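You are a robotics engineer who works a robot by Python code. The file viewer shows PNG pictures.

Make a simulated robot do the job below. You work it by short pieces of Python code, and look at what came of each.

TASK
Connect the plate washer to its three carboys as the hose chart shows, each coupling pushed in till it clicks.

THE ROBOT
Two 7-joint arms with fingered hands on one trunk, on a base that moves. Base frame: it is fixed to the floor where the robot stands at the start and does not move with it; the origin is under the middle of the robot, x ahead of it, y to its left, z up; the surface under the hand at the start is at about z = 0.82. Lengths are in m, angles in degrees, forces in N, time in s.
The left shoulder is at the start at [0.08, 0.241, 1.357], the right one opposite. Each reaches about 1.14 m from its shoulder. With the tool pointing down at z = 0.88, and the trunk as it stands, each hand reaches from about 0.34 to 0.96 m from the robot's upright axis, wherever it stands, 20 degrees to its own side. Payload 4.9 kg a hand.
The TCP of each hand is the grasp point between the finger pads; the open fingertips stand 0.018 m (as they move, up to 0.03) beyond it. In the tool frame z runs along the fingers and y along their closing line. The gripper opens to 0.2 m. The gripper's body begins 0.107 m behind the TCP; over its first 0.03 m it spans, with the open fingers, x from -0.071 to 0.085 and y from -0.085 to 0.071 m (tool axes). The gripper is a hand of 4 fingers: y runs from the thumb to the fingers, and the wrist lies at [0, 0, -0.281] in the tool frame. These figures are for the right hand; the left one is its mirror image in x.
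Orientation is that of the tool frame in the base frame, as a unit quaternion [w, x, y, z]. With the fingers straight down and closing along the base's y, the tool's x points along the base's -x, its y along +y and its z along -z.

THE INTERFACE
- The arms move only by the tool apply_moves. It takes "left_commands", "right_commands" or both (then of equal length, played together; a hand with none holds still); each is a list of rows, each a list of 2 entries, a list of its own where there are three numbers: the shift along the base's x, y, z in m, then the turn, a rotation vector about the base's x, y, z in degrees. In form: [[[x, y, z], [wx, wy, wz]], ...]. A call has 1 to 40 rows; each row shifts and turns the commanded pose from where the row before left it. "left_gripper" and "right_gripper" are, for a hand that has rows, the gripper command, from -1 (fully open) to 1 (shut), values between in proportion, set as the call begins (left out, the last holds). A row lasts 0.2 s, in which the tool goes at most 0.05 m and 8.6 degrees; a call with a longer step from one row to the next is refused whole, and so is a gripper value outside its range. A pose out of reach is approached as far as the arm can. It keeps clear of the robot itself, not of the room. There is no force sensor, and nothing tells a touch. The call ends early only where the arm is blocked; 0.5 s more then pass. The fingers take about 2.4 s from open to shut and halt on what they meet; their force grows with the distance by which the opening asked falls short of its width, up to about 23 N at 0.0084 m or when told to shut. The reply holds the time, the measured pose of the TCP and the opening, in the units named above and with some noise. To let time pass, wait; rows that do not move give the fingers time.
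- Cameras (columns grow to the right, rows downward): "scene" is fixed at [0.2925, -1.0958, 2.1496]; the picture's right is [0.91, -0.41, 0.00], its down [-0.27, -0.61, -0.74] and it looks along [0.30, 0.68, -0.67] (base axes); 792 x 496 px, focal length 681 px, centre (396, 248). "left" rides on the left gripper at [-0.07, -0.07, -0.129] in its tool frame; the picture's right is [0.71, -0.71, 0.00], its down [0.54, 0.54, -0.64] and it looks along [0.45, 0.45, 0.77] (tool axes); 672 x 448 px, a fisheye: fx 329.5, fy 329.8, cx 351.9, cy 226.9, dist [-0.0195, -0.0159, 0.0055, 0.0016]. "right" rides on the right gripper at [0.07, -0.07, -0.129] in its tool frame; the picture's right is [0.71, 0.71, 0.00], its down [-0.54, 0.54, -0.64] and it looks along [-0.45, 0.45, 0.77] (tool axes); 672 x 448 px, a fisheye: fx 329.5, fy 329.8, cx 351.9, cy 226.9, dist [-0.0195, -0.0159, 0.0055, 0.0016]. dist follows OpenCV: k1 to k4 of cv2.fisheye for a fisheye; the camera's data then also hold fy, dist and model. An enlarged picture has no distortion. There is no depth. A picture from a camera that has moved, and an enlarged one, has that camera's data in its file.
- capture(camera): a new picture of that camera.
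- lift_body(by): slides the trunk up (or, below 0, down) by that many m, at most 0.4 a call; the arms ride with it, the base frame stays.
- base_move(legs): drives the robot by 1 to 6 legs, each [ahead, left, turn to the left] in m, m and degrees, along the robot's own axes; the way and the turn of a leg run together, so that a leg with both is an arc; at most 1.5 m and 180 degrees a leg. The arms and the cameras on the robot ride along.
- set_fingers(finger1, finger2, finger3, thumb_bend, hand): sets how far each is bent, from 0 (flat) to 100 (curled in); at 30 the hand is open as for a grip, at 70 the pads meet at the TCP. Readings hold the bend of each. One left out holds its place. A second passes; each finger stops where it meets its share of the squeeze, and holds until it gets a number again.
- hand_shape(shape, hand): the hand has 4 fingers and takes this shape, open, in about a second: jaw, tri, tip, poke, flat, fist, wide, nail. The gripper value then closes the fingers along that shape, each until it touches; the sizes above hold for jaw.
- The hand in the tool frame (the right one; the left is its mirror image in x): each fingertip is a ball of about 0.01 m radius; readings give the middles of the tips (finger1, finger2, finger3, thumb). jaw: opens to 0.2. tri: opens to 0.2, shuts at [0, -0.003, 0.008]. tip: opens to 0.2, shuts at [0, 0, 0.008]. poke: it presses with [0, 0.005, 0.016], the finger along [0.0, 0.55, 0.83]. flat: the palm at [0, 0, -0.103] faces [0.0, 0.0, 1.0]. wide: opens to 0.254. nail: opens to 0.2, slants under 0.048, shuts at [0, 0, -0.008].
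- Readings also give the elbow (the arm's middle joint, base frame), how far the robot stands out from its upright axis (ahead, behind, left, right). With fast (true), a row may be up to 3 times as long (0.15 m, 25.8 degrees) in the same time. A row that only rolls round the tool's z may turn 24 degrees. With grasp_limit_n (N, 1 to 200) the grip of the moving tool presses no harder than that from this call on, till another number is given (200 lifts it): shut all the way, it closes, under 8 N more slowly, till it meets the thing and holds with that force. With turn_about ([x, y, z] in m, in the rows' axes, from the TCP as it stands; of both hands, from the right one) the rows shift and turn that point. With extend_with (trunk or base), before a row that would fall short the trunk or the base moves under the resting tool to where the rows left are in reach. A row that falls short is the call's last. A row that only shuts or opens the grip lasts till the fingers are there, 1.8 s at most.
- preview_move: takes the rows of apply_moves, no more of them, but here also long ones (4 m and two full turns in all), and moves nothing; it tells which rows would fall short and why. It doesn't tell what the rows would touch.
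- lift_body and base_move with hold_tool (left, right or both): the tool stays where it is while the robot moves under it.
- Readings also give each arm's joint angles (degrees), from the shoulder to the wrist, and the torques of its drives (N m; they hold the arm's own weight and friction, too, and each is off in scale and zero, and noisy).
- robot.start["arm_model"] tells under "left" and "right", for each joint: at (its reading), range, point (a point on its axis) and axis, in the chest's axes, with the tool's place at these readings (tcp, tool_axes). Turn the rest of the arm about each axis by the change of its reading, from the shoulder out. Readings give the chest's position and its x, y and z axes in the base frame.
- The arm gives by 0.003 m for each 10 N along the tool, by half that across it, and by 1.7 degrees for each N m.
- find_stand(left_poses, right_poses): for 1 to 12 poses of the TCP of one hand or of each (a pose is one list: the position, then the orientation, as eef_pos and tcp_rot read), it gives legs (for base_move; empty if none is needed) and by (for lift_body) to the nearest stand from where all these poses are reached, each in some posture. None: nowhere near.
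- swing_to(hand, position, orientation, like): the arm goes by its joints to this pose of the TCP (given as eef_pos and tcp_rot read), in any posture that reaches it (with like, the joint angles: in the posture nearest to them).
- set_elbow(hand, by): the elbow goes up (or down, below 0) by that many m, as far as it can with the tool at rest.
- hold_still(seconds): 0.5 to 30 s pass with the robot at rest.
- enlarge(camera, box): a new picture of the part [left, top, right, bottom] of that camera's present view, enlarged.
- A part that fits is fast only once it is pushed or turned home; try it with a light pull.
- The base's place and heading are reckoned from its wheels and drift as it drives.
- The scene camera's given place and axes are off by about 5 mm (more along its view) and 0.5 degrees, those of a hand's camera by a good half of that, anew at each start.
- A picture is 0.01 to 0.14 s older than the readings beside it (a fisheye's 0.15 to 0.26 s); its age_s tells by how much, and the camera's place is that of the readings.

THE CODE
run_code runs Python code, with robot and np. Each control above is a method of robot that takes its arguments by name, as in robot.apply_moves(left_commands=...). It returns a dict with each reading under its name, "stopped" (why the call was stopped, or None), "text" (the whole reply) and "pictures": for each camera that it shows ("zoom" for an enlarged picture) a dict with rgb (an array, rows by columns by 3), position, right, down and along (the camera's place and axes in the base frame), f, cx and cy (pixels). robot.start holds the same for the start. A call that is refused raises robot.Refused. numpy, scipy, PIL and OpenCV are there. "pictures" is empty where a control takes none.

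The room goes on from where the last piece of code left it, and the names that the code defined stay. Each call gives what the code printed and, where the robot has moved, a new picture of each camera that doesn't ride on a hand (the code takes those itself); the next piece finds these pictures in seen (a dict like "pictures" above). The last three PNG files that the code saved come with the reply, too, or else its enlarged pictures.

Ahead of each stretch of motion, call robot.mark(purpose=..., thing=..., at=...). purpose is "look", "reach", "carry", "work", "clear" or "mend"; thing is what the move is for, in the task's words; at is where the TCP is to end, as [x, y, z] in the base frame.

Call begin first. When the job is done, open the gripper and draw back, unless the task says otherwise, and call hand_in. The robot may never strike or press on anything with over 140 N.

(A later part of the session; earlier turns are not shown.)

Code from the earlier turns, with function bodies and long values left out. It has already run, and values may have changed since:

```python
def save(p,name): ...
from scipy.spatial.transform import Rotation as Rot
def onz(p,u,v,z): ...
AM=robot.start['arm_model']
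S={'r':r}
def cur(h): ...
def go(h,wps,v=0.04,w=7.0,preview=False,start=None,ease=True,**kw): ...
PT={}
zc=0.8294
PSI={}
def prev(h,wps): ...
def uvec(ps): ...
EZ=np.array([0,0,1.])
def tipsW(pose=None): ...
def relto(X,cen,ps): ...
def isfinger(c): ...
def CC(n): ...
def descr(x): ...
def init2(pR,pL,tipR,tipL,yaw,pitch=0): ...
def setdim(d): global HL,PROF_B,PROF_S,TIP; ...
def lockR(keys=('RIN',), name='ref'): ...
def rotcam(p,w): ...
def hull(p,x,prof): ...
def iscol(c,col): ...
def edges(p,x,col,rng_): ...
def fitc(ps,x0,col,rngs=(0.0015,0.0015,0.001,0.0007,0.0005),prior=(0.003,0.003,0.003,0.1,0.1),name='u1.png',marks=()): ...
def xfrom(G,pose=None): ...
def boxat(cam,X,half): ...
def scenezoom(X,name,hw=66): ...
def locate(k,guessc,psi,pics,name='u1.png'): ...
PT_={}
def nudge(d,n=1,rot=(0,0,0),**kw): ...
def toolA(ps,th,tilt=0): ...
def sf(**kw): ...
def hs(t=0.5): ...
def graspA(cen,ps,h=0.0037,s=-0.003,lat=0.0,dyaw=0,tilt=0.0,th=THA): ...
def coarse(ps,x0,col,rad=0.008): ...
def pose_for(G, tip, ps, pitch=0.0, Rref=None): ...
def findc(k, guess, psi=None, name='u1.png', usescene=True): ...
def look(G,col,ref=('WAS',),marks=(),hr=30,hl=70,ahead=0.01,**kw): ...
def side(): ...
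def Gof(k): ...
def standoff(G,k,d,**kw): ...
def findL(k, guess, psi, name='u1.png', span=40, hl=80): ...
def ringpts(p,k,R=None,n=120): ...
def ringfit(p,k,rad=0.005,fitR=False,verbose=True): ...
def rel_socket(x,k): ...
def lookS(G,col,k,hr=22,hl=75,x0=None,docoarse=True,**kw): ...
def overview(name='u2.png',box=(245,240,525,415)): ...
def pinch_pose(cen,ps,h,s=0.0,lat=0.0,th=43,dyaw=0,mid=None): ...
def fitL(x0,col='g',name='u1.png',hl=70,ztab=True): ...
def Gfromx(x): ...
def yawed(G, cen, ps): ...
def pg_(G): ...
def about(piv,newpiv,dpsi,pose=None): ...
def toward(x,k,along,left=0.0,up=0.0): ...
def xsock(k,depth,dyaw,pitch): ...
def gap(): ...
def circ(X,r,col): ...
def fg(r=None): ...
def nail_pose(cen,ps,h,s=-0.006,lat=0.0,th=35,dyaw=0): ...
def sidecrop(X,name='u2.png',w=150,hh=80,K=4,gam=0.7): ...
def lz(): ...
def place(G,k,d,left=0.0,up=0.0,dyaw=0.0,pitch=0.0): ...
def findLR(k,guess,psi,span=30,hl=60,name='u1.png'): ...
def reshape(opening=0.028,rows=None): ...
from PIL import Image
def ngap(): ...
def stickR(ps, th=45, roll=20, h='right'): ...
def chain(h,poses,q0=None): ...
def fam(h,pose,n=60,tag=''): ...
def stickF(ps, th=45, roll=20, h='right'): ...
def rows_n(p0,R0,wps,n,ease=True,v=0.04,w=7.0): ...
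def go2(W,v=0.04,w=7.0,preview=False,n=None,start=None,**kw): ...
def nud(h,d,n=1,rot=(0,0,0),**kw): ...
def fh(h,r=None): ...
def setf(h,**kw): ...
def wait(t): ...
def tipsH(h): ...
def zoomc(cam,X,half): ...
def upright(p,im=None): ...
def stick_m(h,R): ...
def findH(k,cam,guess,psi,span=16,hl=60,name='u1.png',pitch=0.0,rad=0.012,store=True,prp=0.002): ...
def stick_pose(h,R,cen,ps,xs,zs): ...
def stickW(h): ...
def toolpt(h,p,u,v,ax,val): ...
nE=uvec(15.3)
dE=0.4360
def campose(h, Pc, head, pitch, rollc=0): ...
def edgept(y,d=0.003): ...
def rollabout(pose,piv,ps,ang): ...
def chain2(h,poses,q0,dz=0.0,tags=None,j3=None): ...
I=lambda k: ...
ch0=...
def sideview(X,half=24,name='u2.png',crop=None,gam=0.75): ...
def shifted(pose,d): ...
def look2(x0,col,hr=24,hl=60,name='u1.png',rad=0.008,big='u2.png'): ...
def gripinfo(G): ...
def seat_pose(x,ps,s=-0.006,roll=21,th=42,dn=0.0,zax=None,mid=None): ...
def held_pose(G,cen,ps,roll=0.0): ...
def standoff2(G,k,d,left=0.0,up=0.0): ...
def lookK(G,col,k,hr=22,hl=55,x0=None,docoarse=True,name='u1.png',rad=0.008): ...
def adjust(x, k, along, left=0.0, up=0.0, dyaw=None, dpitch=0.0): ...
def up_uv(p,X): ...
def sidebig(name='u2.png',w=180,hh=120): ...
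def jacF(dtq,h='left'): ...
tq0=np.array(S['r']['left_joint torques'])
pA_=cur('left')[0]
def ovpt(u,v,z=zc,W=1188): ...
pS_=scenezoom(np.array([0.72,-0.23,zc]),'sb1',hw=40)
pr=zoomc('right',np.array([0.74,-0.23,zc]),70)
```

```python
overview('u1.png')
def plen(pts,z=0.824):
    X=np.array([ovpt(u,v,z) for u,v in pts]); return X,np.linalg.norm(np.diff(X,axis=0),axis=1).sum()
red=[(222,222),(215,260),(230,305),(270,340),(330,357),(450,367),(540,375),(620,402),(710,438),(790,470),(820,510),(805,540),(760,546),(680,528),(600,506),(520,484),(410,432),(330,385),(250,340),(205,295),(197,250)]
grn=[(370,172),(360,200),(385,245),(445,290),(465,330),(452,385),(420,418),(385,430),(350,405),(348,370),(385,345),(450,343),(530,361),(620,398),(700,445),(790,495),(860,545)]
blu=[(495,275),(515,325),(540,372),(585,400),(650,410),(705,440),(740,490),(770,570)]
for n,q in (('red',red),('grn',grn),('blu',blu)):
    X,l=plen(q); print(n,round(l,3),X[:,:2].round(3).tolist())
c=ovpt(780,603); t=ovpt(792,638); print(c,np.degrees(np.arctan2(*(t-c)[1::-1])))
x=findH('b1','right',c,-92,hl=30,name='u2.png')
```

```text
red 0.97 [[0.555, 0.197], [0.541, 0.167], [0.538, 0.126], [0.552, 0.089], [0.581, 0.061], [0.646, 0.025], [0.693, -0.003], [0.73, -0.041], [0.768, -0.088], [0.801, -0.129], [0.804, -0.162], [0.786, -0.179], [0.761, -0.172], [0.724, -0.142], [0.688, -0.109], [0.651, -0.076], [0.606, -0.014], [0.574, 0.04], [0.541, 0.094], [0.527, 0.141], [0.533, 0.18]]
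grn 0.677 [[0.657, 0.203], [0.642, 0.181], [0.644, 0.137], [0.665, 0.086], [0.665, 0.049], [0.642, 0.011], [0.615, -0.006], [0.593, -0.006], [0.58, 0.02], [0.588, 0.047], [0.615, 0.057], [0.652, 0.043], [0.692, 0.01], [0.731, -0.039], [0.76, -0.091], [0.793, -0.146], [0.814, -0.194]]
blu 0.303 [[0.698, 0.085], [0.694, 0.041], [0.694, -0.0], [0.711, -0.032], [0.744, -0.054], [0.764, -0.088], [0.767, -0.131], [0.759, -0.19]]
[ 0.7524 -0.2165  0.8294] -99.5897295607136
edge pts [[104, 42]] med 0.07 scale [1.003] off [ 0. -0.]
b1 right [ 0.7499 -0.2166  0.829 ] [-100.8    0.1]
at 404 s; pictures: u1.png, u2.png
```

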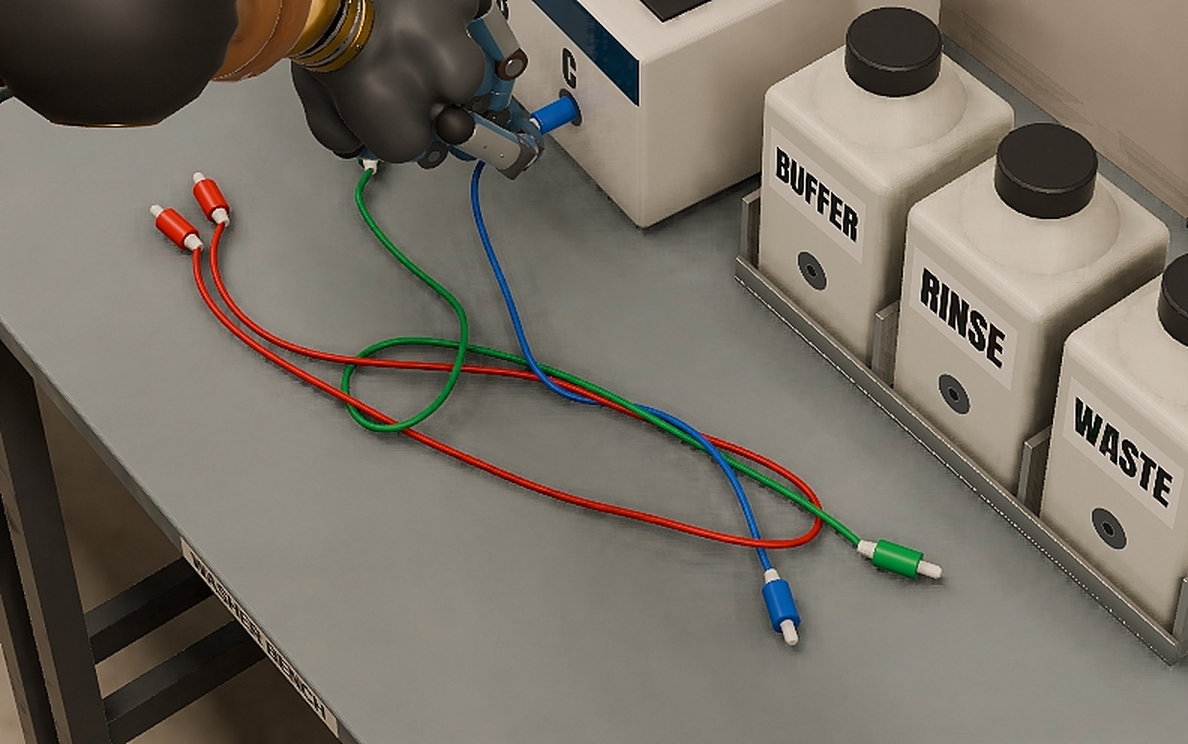

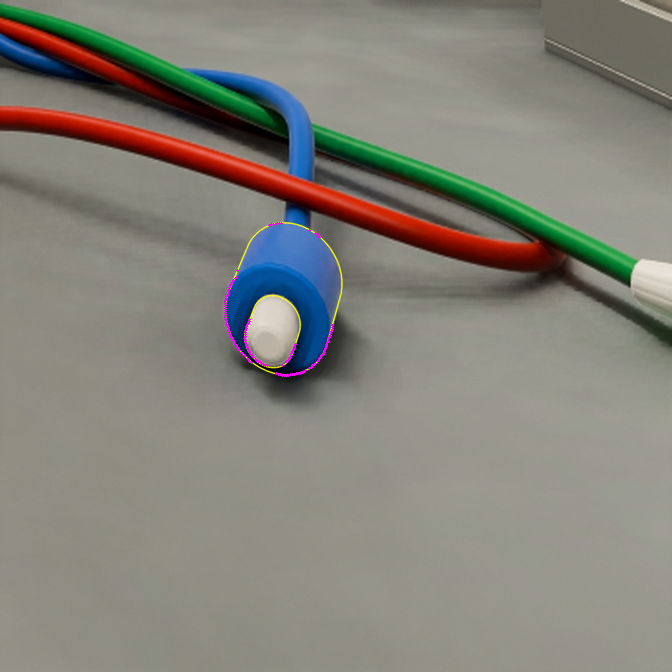

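```python
MID=np.array([0,0.0,0.0055])
c=PT_['b1']; ps=PSI['b1']
p0,R0=cur('left')
w1=(p0-0.025*uvec(11.1)+0.045*EZ,R0)
w2=(np.array([0.70,0.0,0.95]),toolA(-45,42))
hov=shifted(pinch_pose(c,ps,0.0045,s=-0.006,th=42,mid=MID),0.04*EZ-0.01*uvec(ps))
gp=pinch_pose(c,ps,0.0045,s=-0.006,th=42,mid=MID)
e=edgept(-0.11,0.003)
e1=pinch_pose(e,-130,0.0075,s=0,th=42,mid=MID)
e2=rollabout(e1,e,-130,21)
up_=(e2[0]+np.array([0.05,0.02,0.08]),toolA(-100,42))
m_=(np.array([0.68,-0.06,0.91]),toolA(-40,42))
ins=pinch_pose(PT['BUF']-0.02*uvec(15.2),15.2,PT['BUF'][2]-zc,s=0,th=42,mid=MID)
ch0=np.array(S['r']['chest position']) if 'chest position' in S['r'] else ch0
print(ch0)
chain2('left',[w1,w2,hov,gp,e1,e2,up_,m_,ins],S['r']['left_joint angles'],tags=['w1','w2','hov','gp','e1','e2','up','m','ins'])
prev('left',[w1,w2,hov,gp,e1,e2,up_,m_,ins])
```

```text
[-0.0341 -0.2046  1.3462]
  w1 [-34. 100. 126. 113. -34. -49.  78.] err 0.0 elbow [ 0.42 -0.19  1.4 ]
  w2 [-35.  96. 121. 109. -50. -83.  49.] err 0.0 elbow [ 0.42 -0.19  1.38]
  hov [-30.  82. 117.  57. -67. -92.  45.] err 0.0 elbow [ 0.44 -0.15  1.27]
  gp [-28.  79. 118.  52. -66. -89.  45.] err 0.0 elbow [ 0.44 -0.14  1.24]
  e1 [ -46.   77.  116.   95.  -77. -108.   -5.] err 0.0 elbow [ 0.36 -0.25  1.23]
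  e2 [ -44.   77.  121.  103.  -66. -110.  -26.] err 0.0 elbow [ 0.37 -0.24  1.23]
  up [ -42.   87.  117.  108.  -71. -107.   10.] err 0.0 elbow [ 0.4  -0.23  1.31]
  m [-41.  97. 128. 112. -41. -75.  49.] err 0.0 elbow [ 0.4  -0.23  1.38]
  ins [-39.  99. 140.  87. -24. -14.  81.] err 0.0 elbow [ 0.4  -0.22  1.39]
every row is in reach
left fingertips at the last pose, as now bent (base frame): [[0.834, -0.031, 0.88], [0.806, -0.047, 0.947], [0.837, -0.046, 0.881], [0.8, -0.048, 0.884]]
at 404 s; pictures: scene
```

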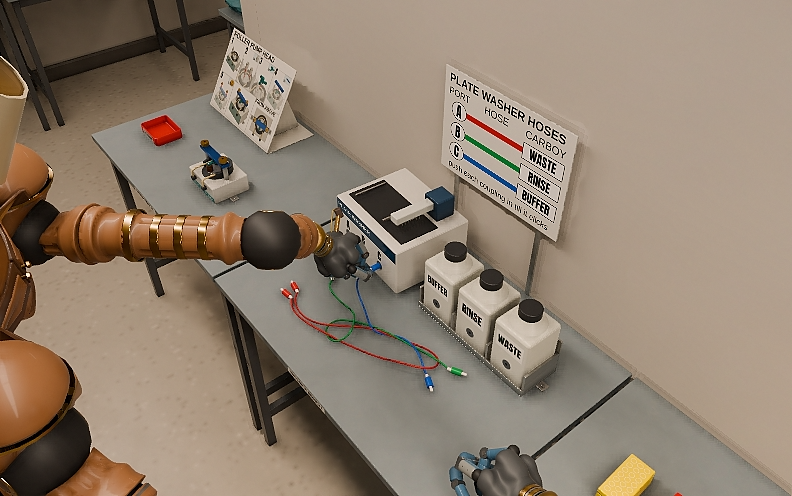

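```python
robot.mark(purpose='clear',thing='blue coupling in port C',at=w1[0].tolist())
setf('left',finger1=66,finger3=66)
T=np.array(S['r']['left_fingertips']); MID=(T[0]+T[2])/2; print(MID)
hov=shifted(pinch_pose(c,ps,0.0045,s=-0.006,th=42),0.04*EZ-0.01*uvec(ps))
robot.mark(purpose='reach',thing='free blue coupling',at=hov[0].tolist())
go('left',[w1,w2,hov],v=0.04,w=7.5,grasp_limit_n=5)
fh('left'); print(cur('left')[0]-hov[0])
x=findH('b1','left',c,ps,hl=55,name='u1.png')
overview('u2.png')
```

```text
left 405.8 [66.0, 100.0, 66.0, 89.0] [[-20.2, -0.1, 8.1], [0.3, -24.1, -69.7], [19.6, 0.5, 8.1], [-0.4, 23.9, -25.7]] gap13 39.8
[-0.0003  0.0002  0.0081]
left 409.9 [66.0, 100.0, 66.0, 91.0] [[-20.2, -0.1, 8.1], [0.0, -19.1, -74.9], [19.6, 0.5, 8.1], [0.7, 25.4, -28.2]] gap13 39.8
[-0.0013  0.0001 -0.001 ]
edge pts [[80, 81]] med 0.02 scale [1.005] off [ 0. -0.]
b1 left [ 0.751  -0.2163  0.829 ] [-100.9    0. ]
at 410 s; pictures: scene, u1.png, u2.png
```

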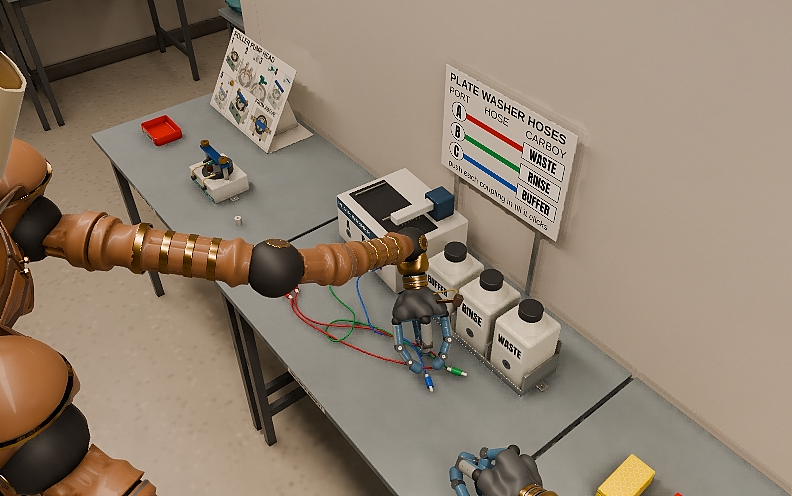

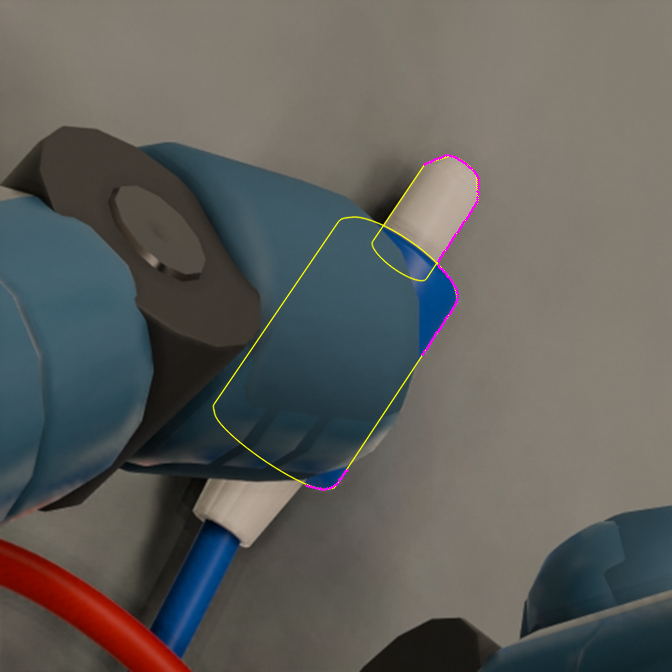

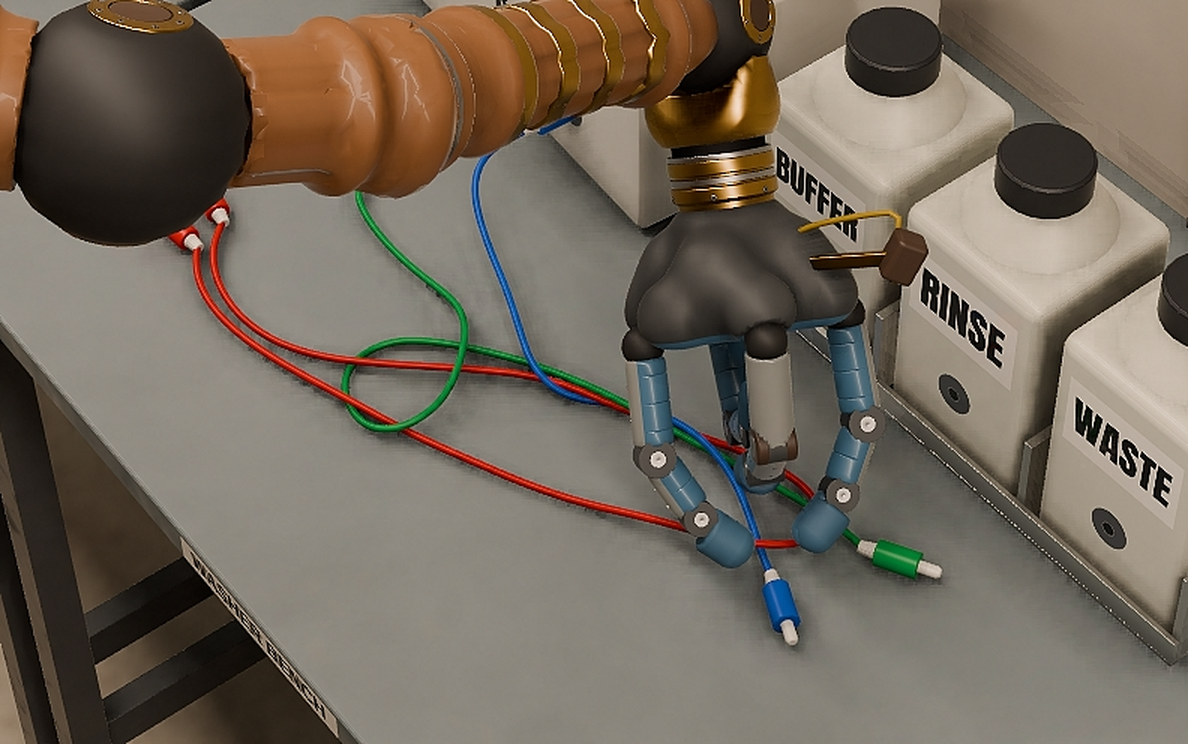

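```python
c=PT_['b1']; ps=PSI['b1']
gp=pinch_pose(c,ps,0.0045,s=-0.006,th=42)
robot.mark(purpose='reach',thing='free blue coupling',at=gp[0].tolist())
go('left',[gp],v=0.015,w=6)
print((cur('left')[0]-gp[0])*1000, relto(tipsW(),c,ps))
setf('left',finger1=78,finger3=78)
print(relto(tipsW(),c,ps))
x,G=look2(np.r_[c,np.radians(ps),0],'b',hr=30,hl=55)
```

```text
[ 1.5074  0.7371 -0.0533] [[ -6.9  21.3   4.8]
 [-48.3   0.4  79. ]
 [ -7.1 -18.5   4.1]
 [-50.    0.1  14.5]]
left 412.7 [70.0, 100.0, 70.0, 94.0] [[-14.4, -0.4, 5.8], [0.0, -19.0, -73.8], [14.9, 0.1, 5.1], [-0.1, 25.5, -29.3]] gap13 29.3
[[ -8.1  15.5   6.8]
 [-47.6   0.4  78.2]
 [ -8.8 -13.8   6.7]
 [-50.7   0.9  15.3]]
coarse shift [ 0.5  0.9 -0.1] [0.0007, 0.0007]
edge pts [[85, 35], [133, 107]] med 0.04 scale [1.008 0.99 ] off [ 0.9  0.4 -1.2 -0.8]
centre [ 0.752  -0.2141  0.8286] yaw -101.7 pitch 0.4 | tool: centre [ 0.6  0.4 15.1] axis [ 0.018 -0.747  0.665]
pinch: s -6.0  above axis 7.6  side 0.3 | theta_rel 41.7 yaw_rel -1.0 gap 29.3
at 413 s; pictures: scene, u1.png, u2.png
```

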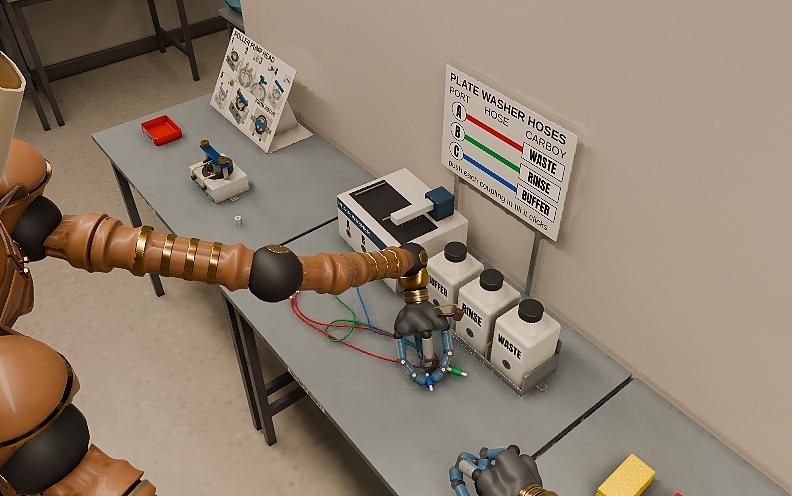

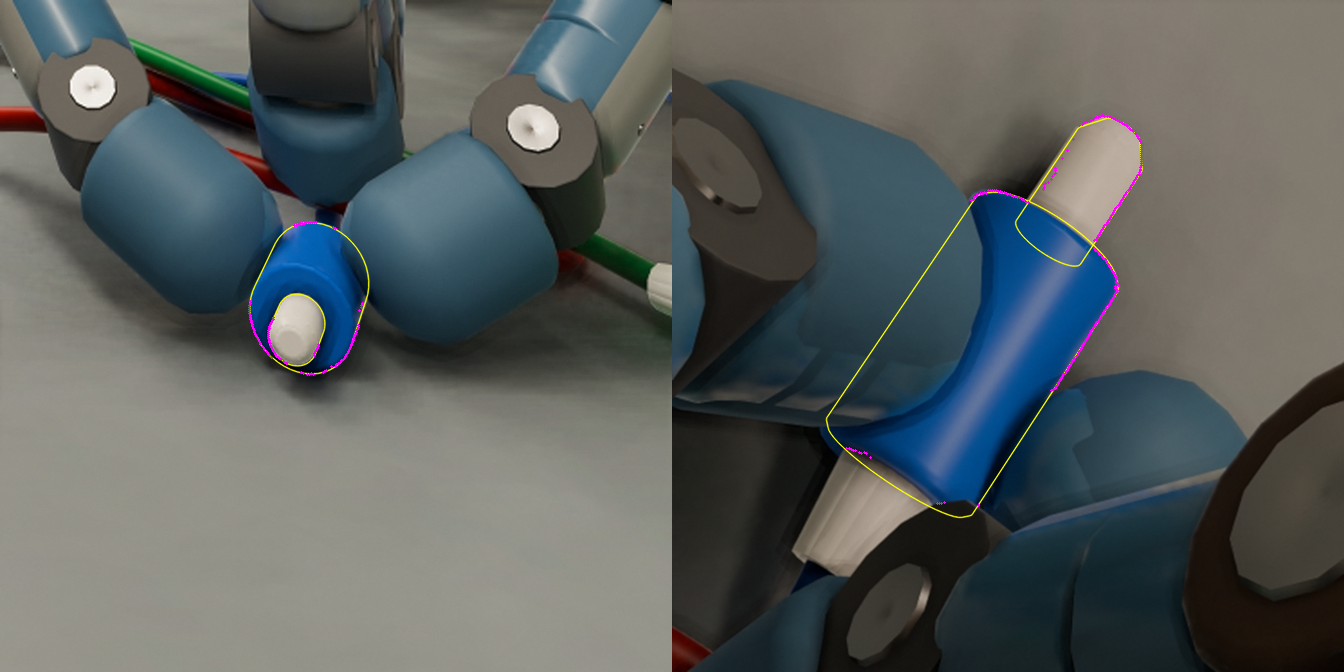

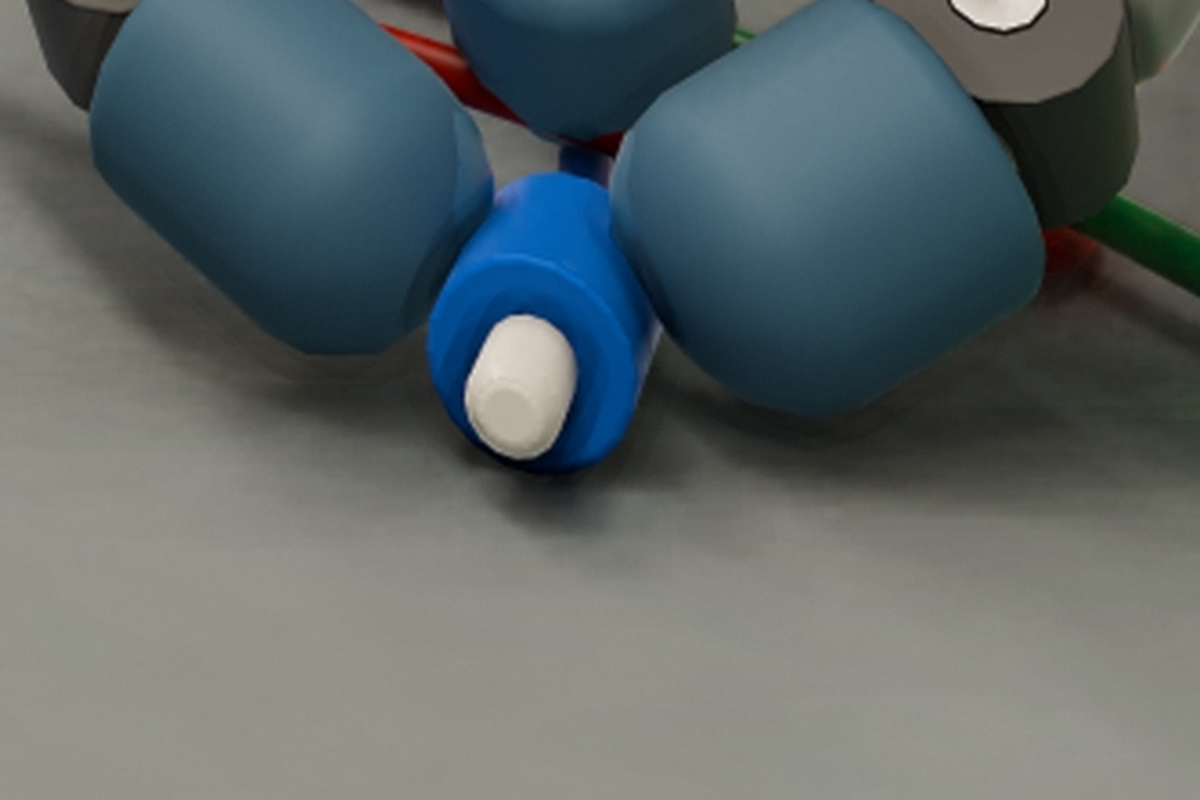

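```python
def slide_pose(P2,ps):
    # keep the present height and tilt; put the pinch at P2 with heading ps
    p_,R_=cur('left'); T=tipsW(); m=(T[0]+T[2])/2; a=R_@np.array([0,-np.cos(np.radians(42)),np.sin(np.radians(42))])
    Q=Rot.from_rotvec([0,0,np.radians(ps)-np.arctan2(a[1],a[0])]).as_matrix()
    return np.r_[P2[:2],m[2]]+Q@(p_-m),Q@R_
e=edgept(-0.112,0.012)
wa=slide_pose([0.63,-0.185],-112); wb=slide_pose(e,-126)
robot.mark(purpose='carry',thing='free blue coupling, slid to the bench edge for a deep grip',at=wb[0].tolist())
go('left',[wa,wb],v=0.02,w=5)
fh('left')
x,G=look2(xfrom(G),'b',hr=30,hl=55,big=None)
overview('u2.png')
```

```text
left 416.4 [70.0, 100.0, 72.0, 92.0] [[-14.5, -4.1, 5.1], [-0.2, -18.8, -75.9], [9.4, 0.3, 3.2], [-0.1, 25.5, -29.3]] gap13 24.4
coarse shift [ 1.5  3.  -3.5] [0.0005, 0.0005]
edge pts [[23, 26], [43, 0]] med 0.09 scale [0.998 1.007] off [ 0.2  0.1 -0.2  0.1]
centre [ 0.4925 -0.1143  0.8272] yaw -129.4 pitch 6.4 | tool: centre [ 0.7  5.8 14.8] axis [ 0.054 -0.812  0.582]
pinch: s -0.1  above axis 13.1  side 3.2 | theta_rel 35.6 yaw_rel -3.1 gap 24.4
at 416 s; pictures: scene, u1.png, u2.png
```

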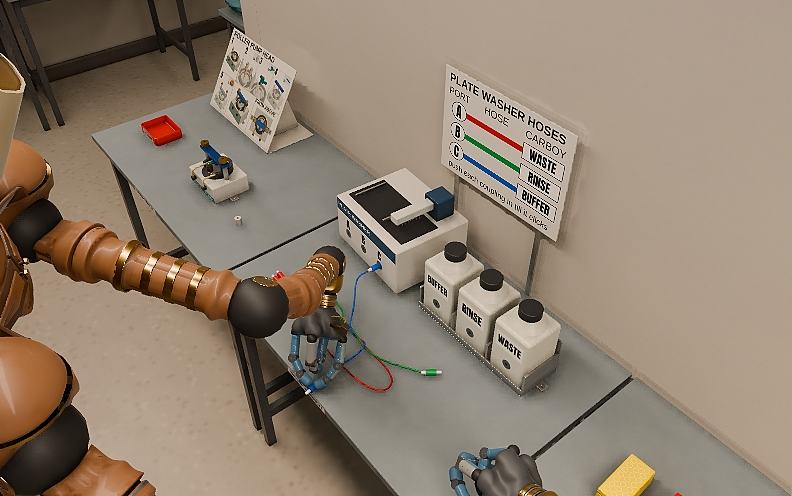

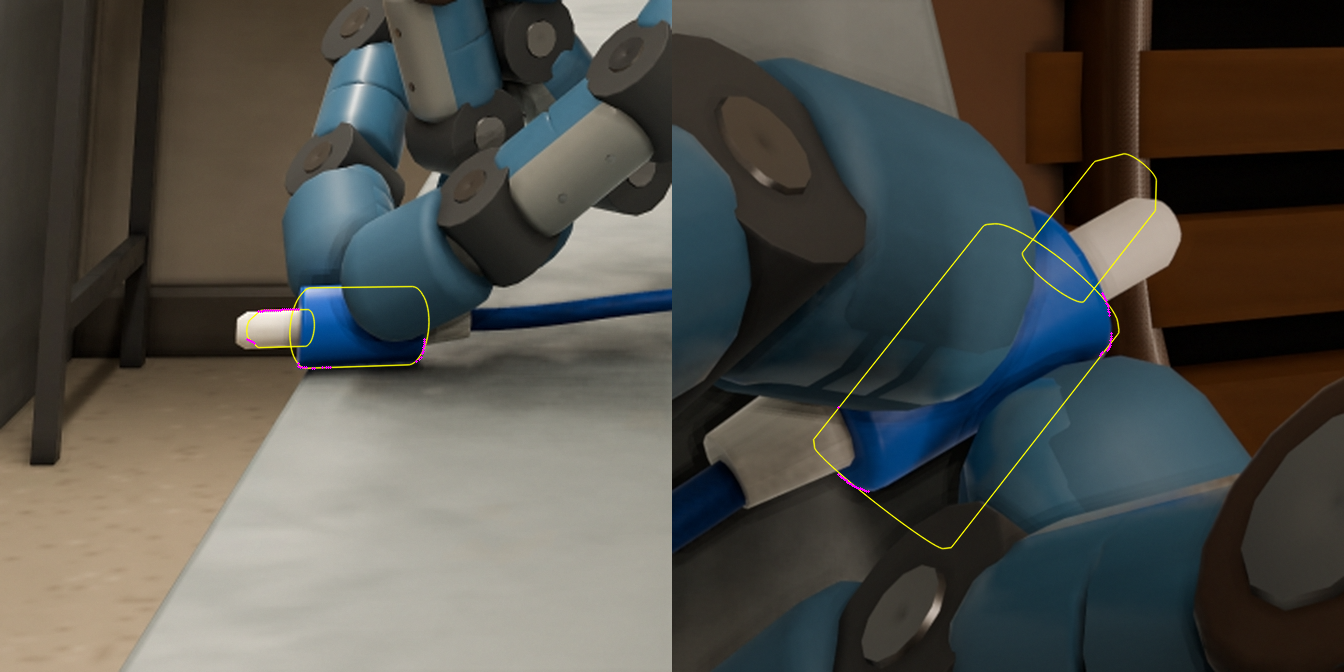

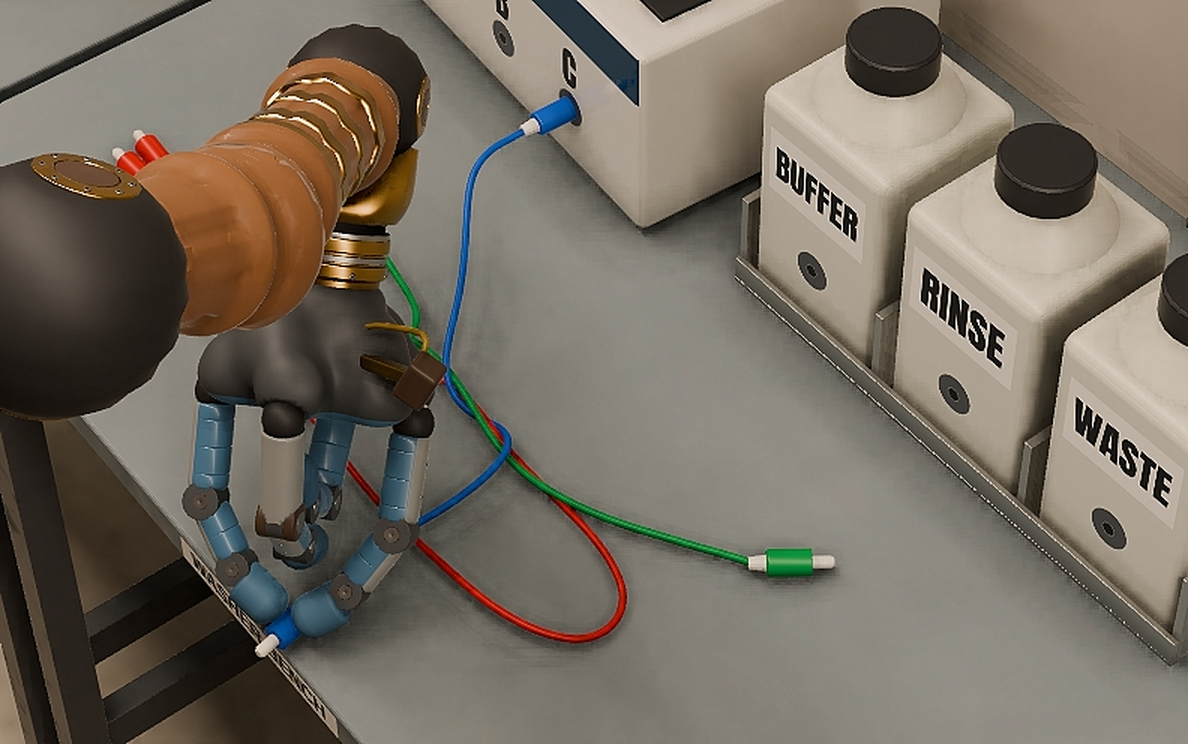

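```python
x0=np.r_[0.4915,-0.1125,0.8292,np.radians(-148),0]
x,G=look2(x0,'b',hr=30,hl=55,big='u2.png',rad=0.005)
print('centre inside edge',(nE@x[:3]-dE)*1000, 'tips',((tipsW()@nE-dE)*1000).round(1), relto(tipsW(),x[:3],np.degrees(x[3])))
```

```text
coarse shift [ 1.  -4.4 -0.4] [0.0005, 0.0005]
edge pts [[62, 41], [100, 123]] med 0.02 scale [1.007 1.011] off [ 0.6  0.3 -0.7  0.2]
centre [ 0.4944 -0.1181  0.8285] yaw -153.7 pitch -0.4 | tool: centre [-3.1  3.6 15.1] axis [ 0.461 -0.658  0.596]
pinch: s -2.7  above axis 11.8  side -2.0 | theta_rel 42.2 yaw_rel -27.5 gap 24.4
centre inside edge 9.73751540116491 tips [17.5 42.1  6.2 43.8] [[ -6.1   9.5  12.8]
 [-37.6 -23.9  82.5]
 [  0.9 -13.8  10.9]
 [-39.4 -24.1  18.3]]
at 416 s; pictures: u1.png, u2.png
```

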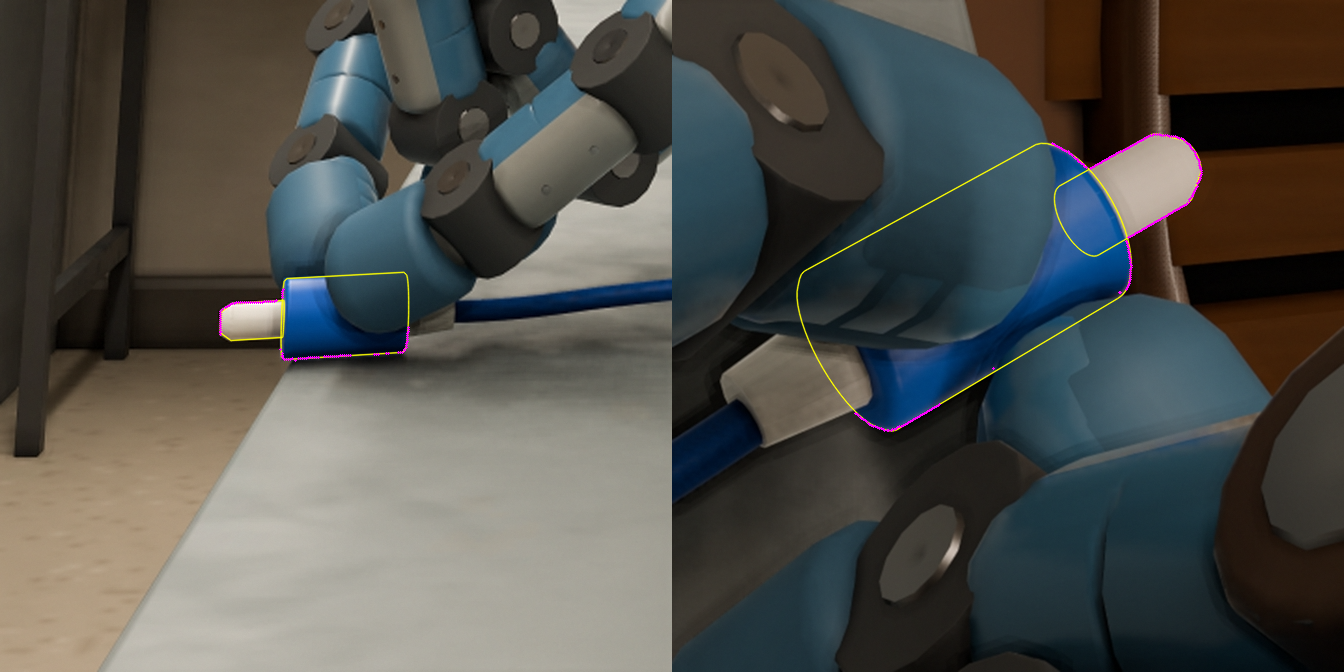

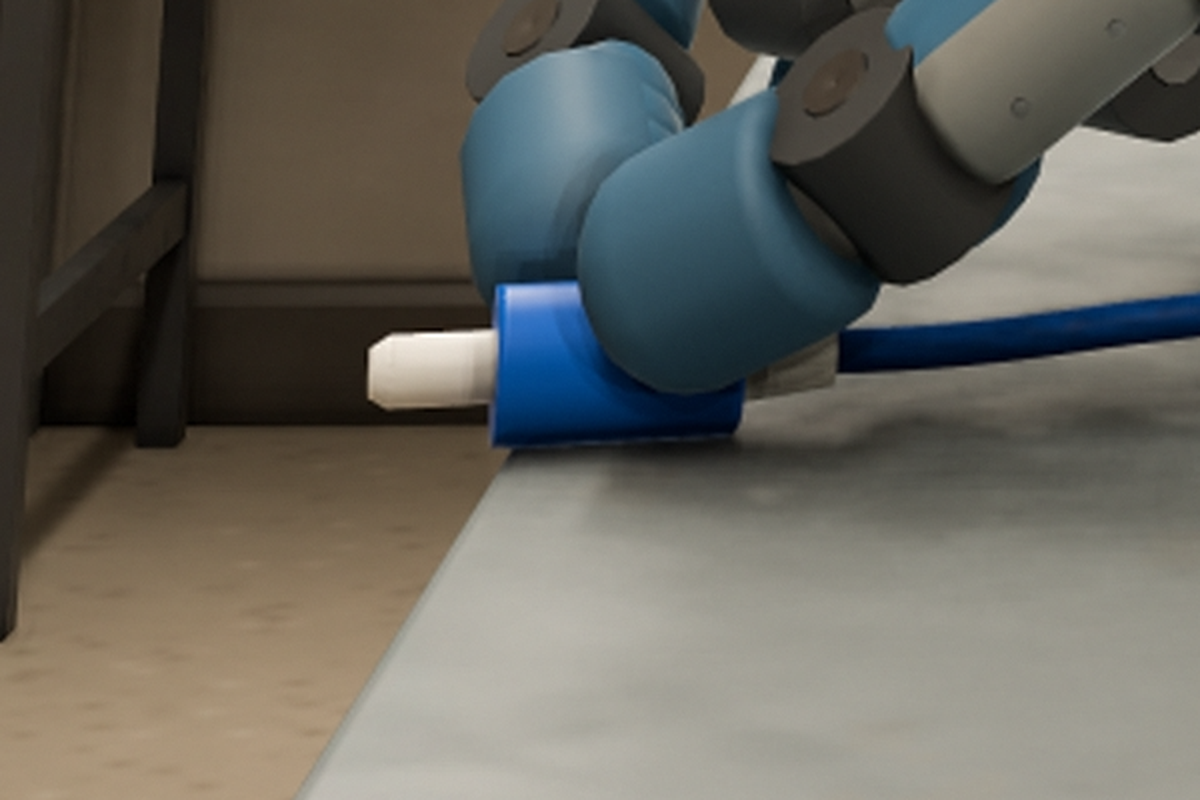

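```python
robot.mark(purpose='reach',thing='free blue coupling, new grip in line with it',at=x[:3].tolist())
setf('left',finger1=66,finger3=66)
x,G=look2(x,'b',hr=30,hl=55,big='u2.png',rad=0.008)
print('centre inside edge',(nE@x[:3]-dE)*1000, 'tips',((tipsW()@nE-dE)*1000).round(1), relto(tipsW(),x[:3],np.degrees(x[3])))
print(S['r']['left_joint angles'],[j['range'] for j in AM['left']['joints']] if 'joints' in AM['left'] else AM['left'].keys())
```

```text
left 417.7 [68.0, 100.0, 70.0, 94.0] [[-18.6, -3.3, 5.3], [0.3, -19.0, -74.6], [14.0, 0.5, 3.6], [-0.1, 25.5, -29.3]] gap13 32.9
coarse shift [ 1.2  5.3 -0.4] [0.0001, 0.0001]
edge pts [[15, 38], [67, 4]] med 0.1 scale [0.992 0.98 ] off [-0.3 -0.1  0.3 -0.1]
centre [ 0.4974 -0.1132  0.8289] yaw -157.9 pitch 0.3 | tool: centre [-1.   6.4 10.6] axis [ 0.526 -0.637  0.564]
pinch: s 0.8  above axis 9.8  side 2.0 | theta_rel 41.5 yaw_rel -31.7 gap 32.9
centre inside edge 13.871083821930142 tips [22.  42.7  4.8 45.3] [[ -6.1  16.8  10.6]
 [-31.6 -21.8  80.2]
 [  7.6 -13.    9. ]
 [-34.3 -22.4  16.8]]
[-43.1, 81.6, 121.6, 95.7, -79.6, -101.8, -4.7] dict_keys(['at', 'range', 'point', 'axis', 'slides', 'tcp', 'tool_axes'])
at 418 s; pictures: scene, u1.png, u2.png
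```

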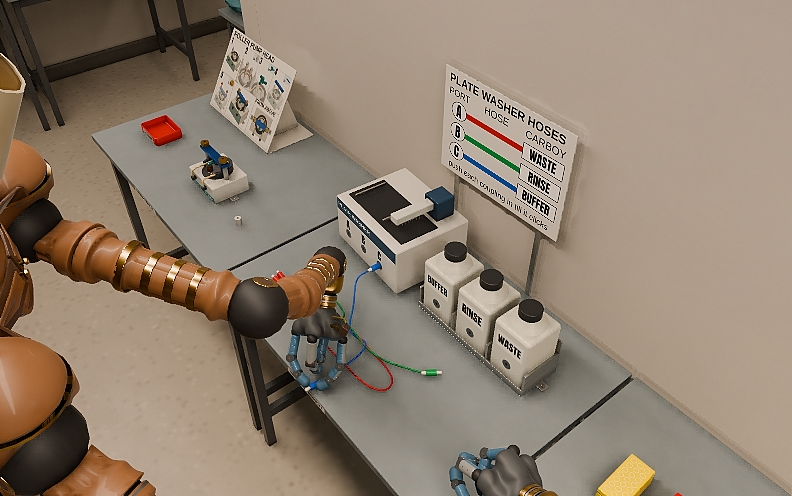

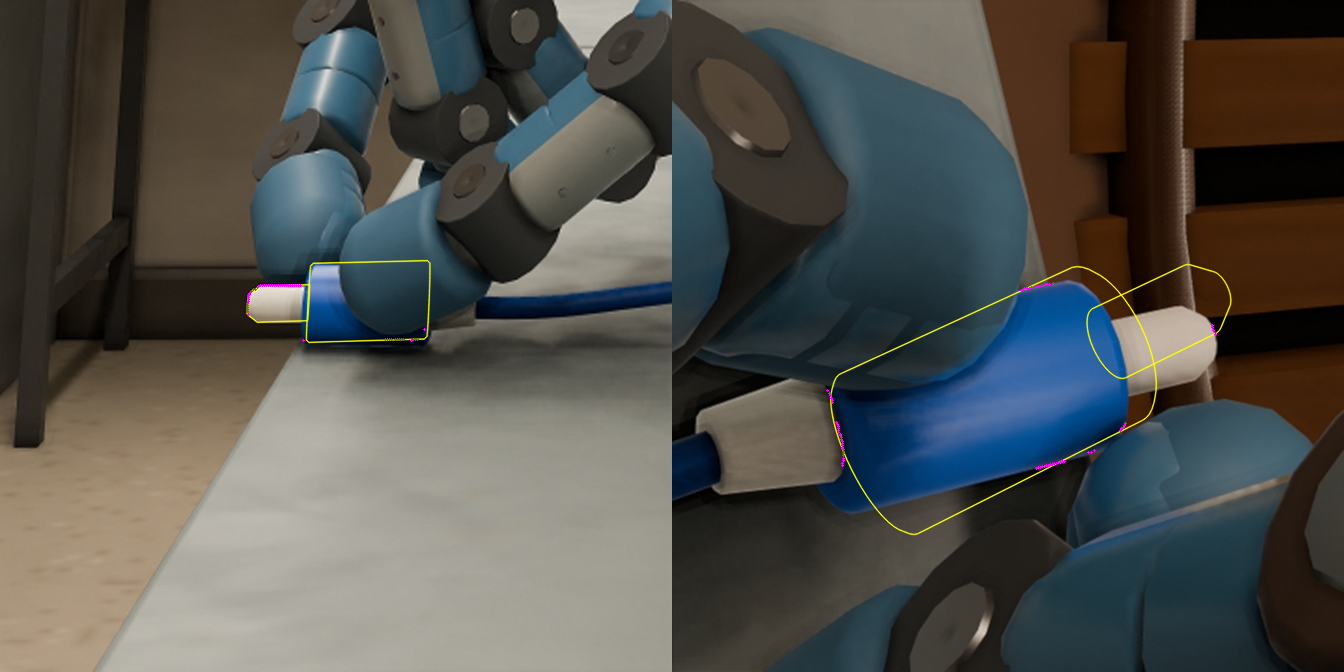

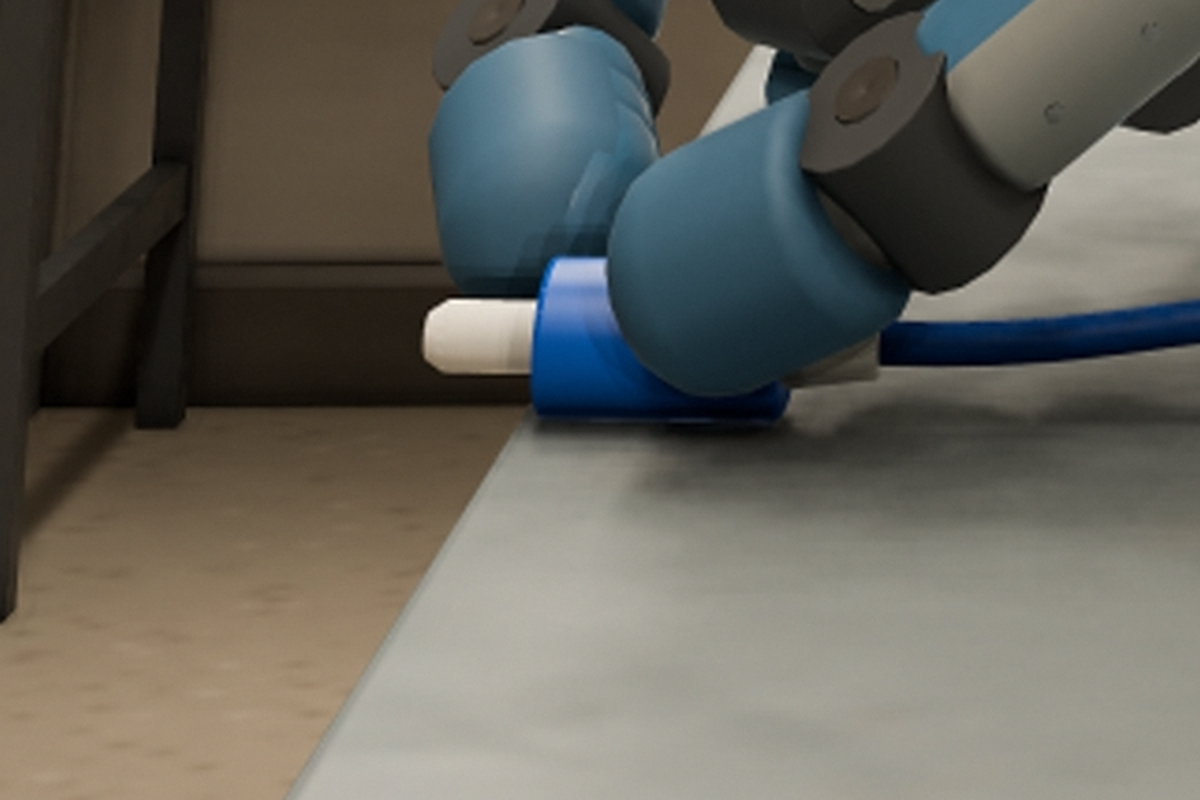

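```python
wait(0.5); fh('left')
print(AM['left']['range'])
x=findH('b1','left',x[:3],-170,span=20,hl=55,name='u3.png')
x,G=look2(x,'b',hr=30,hl=55,big='u2.png',rad=0.006)
print('centre inside edge',(nE@x[:3]-dE)*1000, 'tips',((tipsW()@nE-dE)*1000).round(1), relto(tipsW(),x[:3],np.degrees(x[3])))
overview('u3.png')
```

```text
left 418.9 [68.0, 100.0, 69.0, 93.0] [[-16.9, 0.9, 5.8], [0.0, -19.3, -75.5], [16.3, -1.1, 4.4], [-0.1, 25.5, -29.3]] gap13 33.3
[[-107.0, 107.0], [-66.0, 124.0], [-147.0, 147.0], [2.0, 147.0], [-164.0, 164.0], [-115.0, 115.0], [-172.0, 172.0]]
edge pts [[135, 34]] med 0.02 scale [1.003] off [ 0. -0.]
b1 left [ 0.4964 -0.1141  0.829 ] [-167.3    0. ]
coarse shift [-0.6  0.4 -0.5] [0.0001, 0.0001]
edge pts [[12, 38], [174, 108]] med 0.03 scale [1.005 1.01 ] off [ 0.6  0.4 -0.8  0.2]
centre [ 0.498  -0.1134  0.8278] yaw -167.1 pitch 0.5 | tool: centre [-1.4  7.5 11.7] axis [ 0.656 -0.568  0.497]
pinch: s 1.8  above axis 9.9  side 0.1 | theta_rel 41.1 yaw_rel -41.0 gap 33.3
centre inside edge 14.381927161404295 tips [23.3 43.3  2.1 45.4] [[ -9.4  12.3   8.9]
 [-27.8 -26.9  82.6]
 [ 12.8 -12.5  11. ]
 [-29.9 -27.9  18.3]]
at 419 s; pictures: scene, u1.png, u2.png, u3.png
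```

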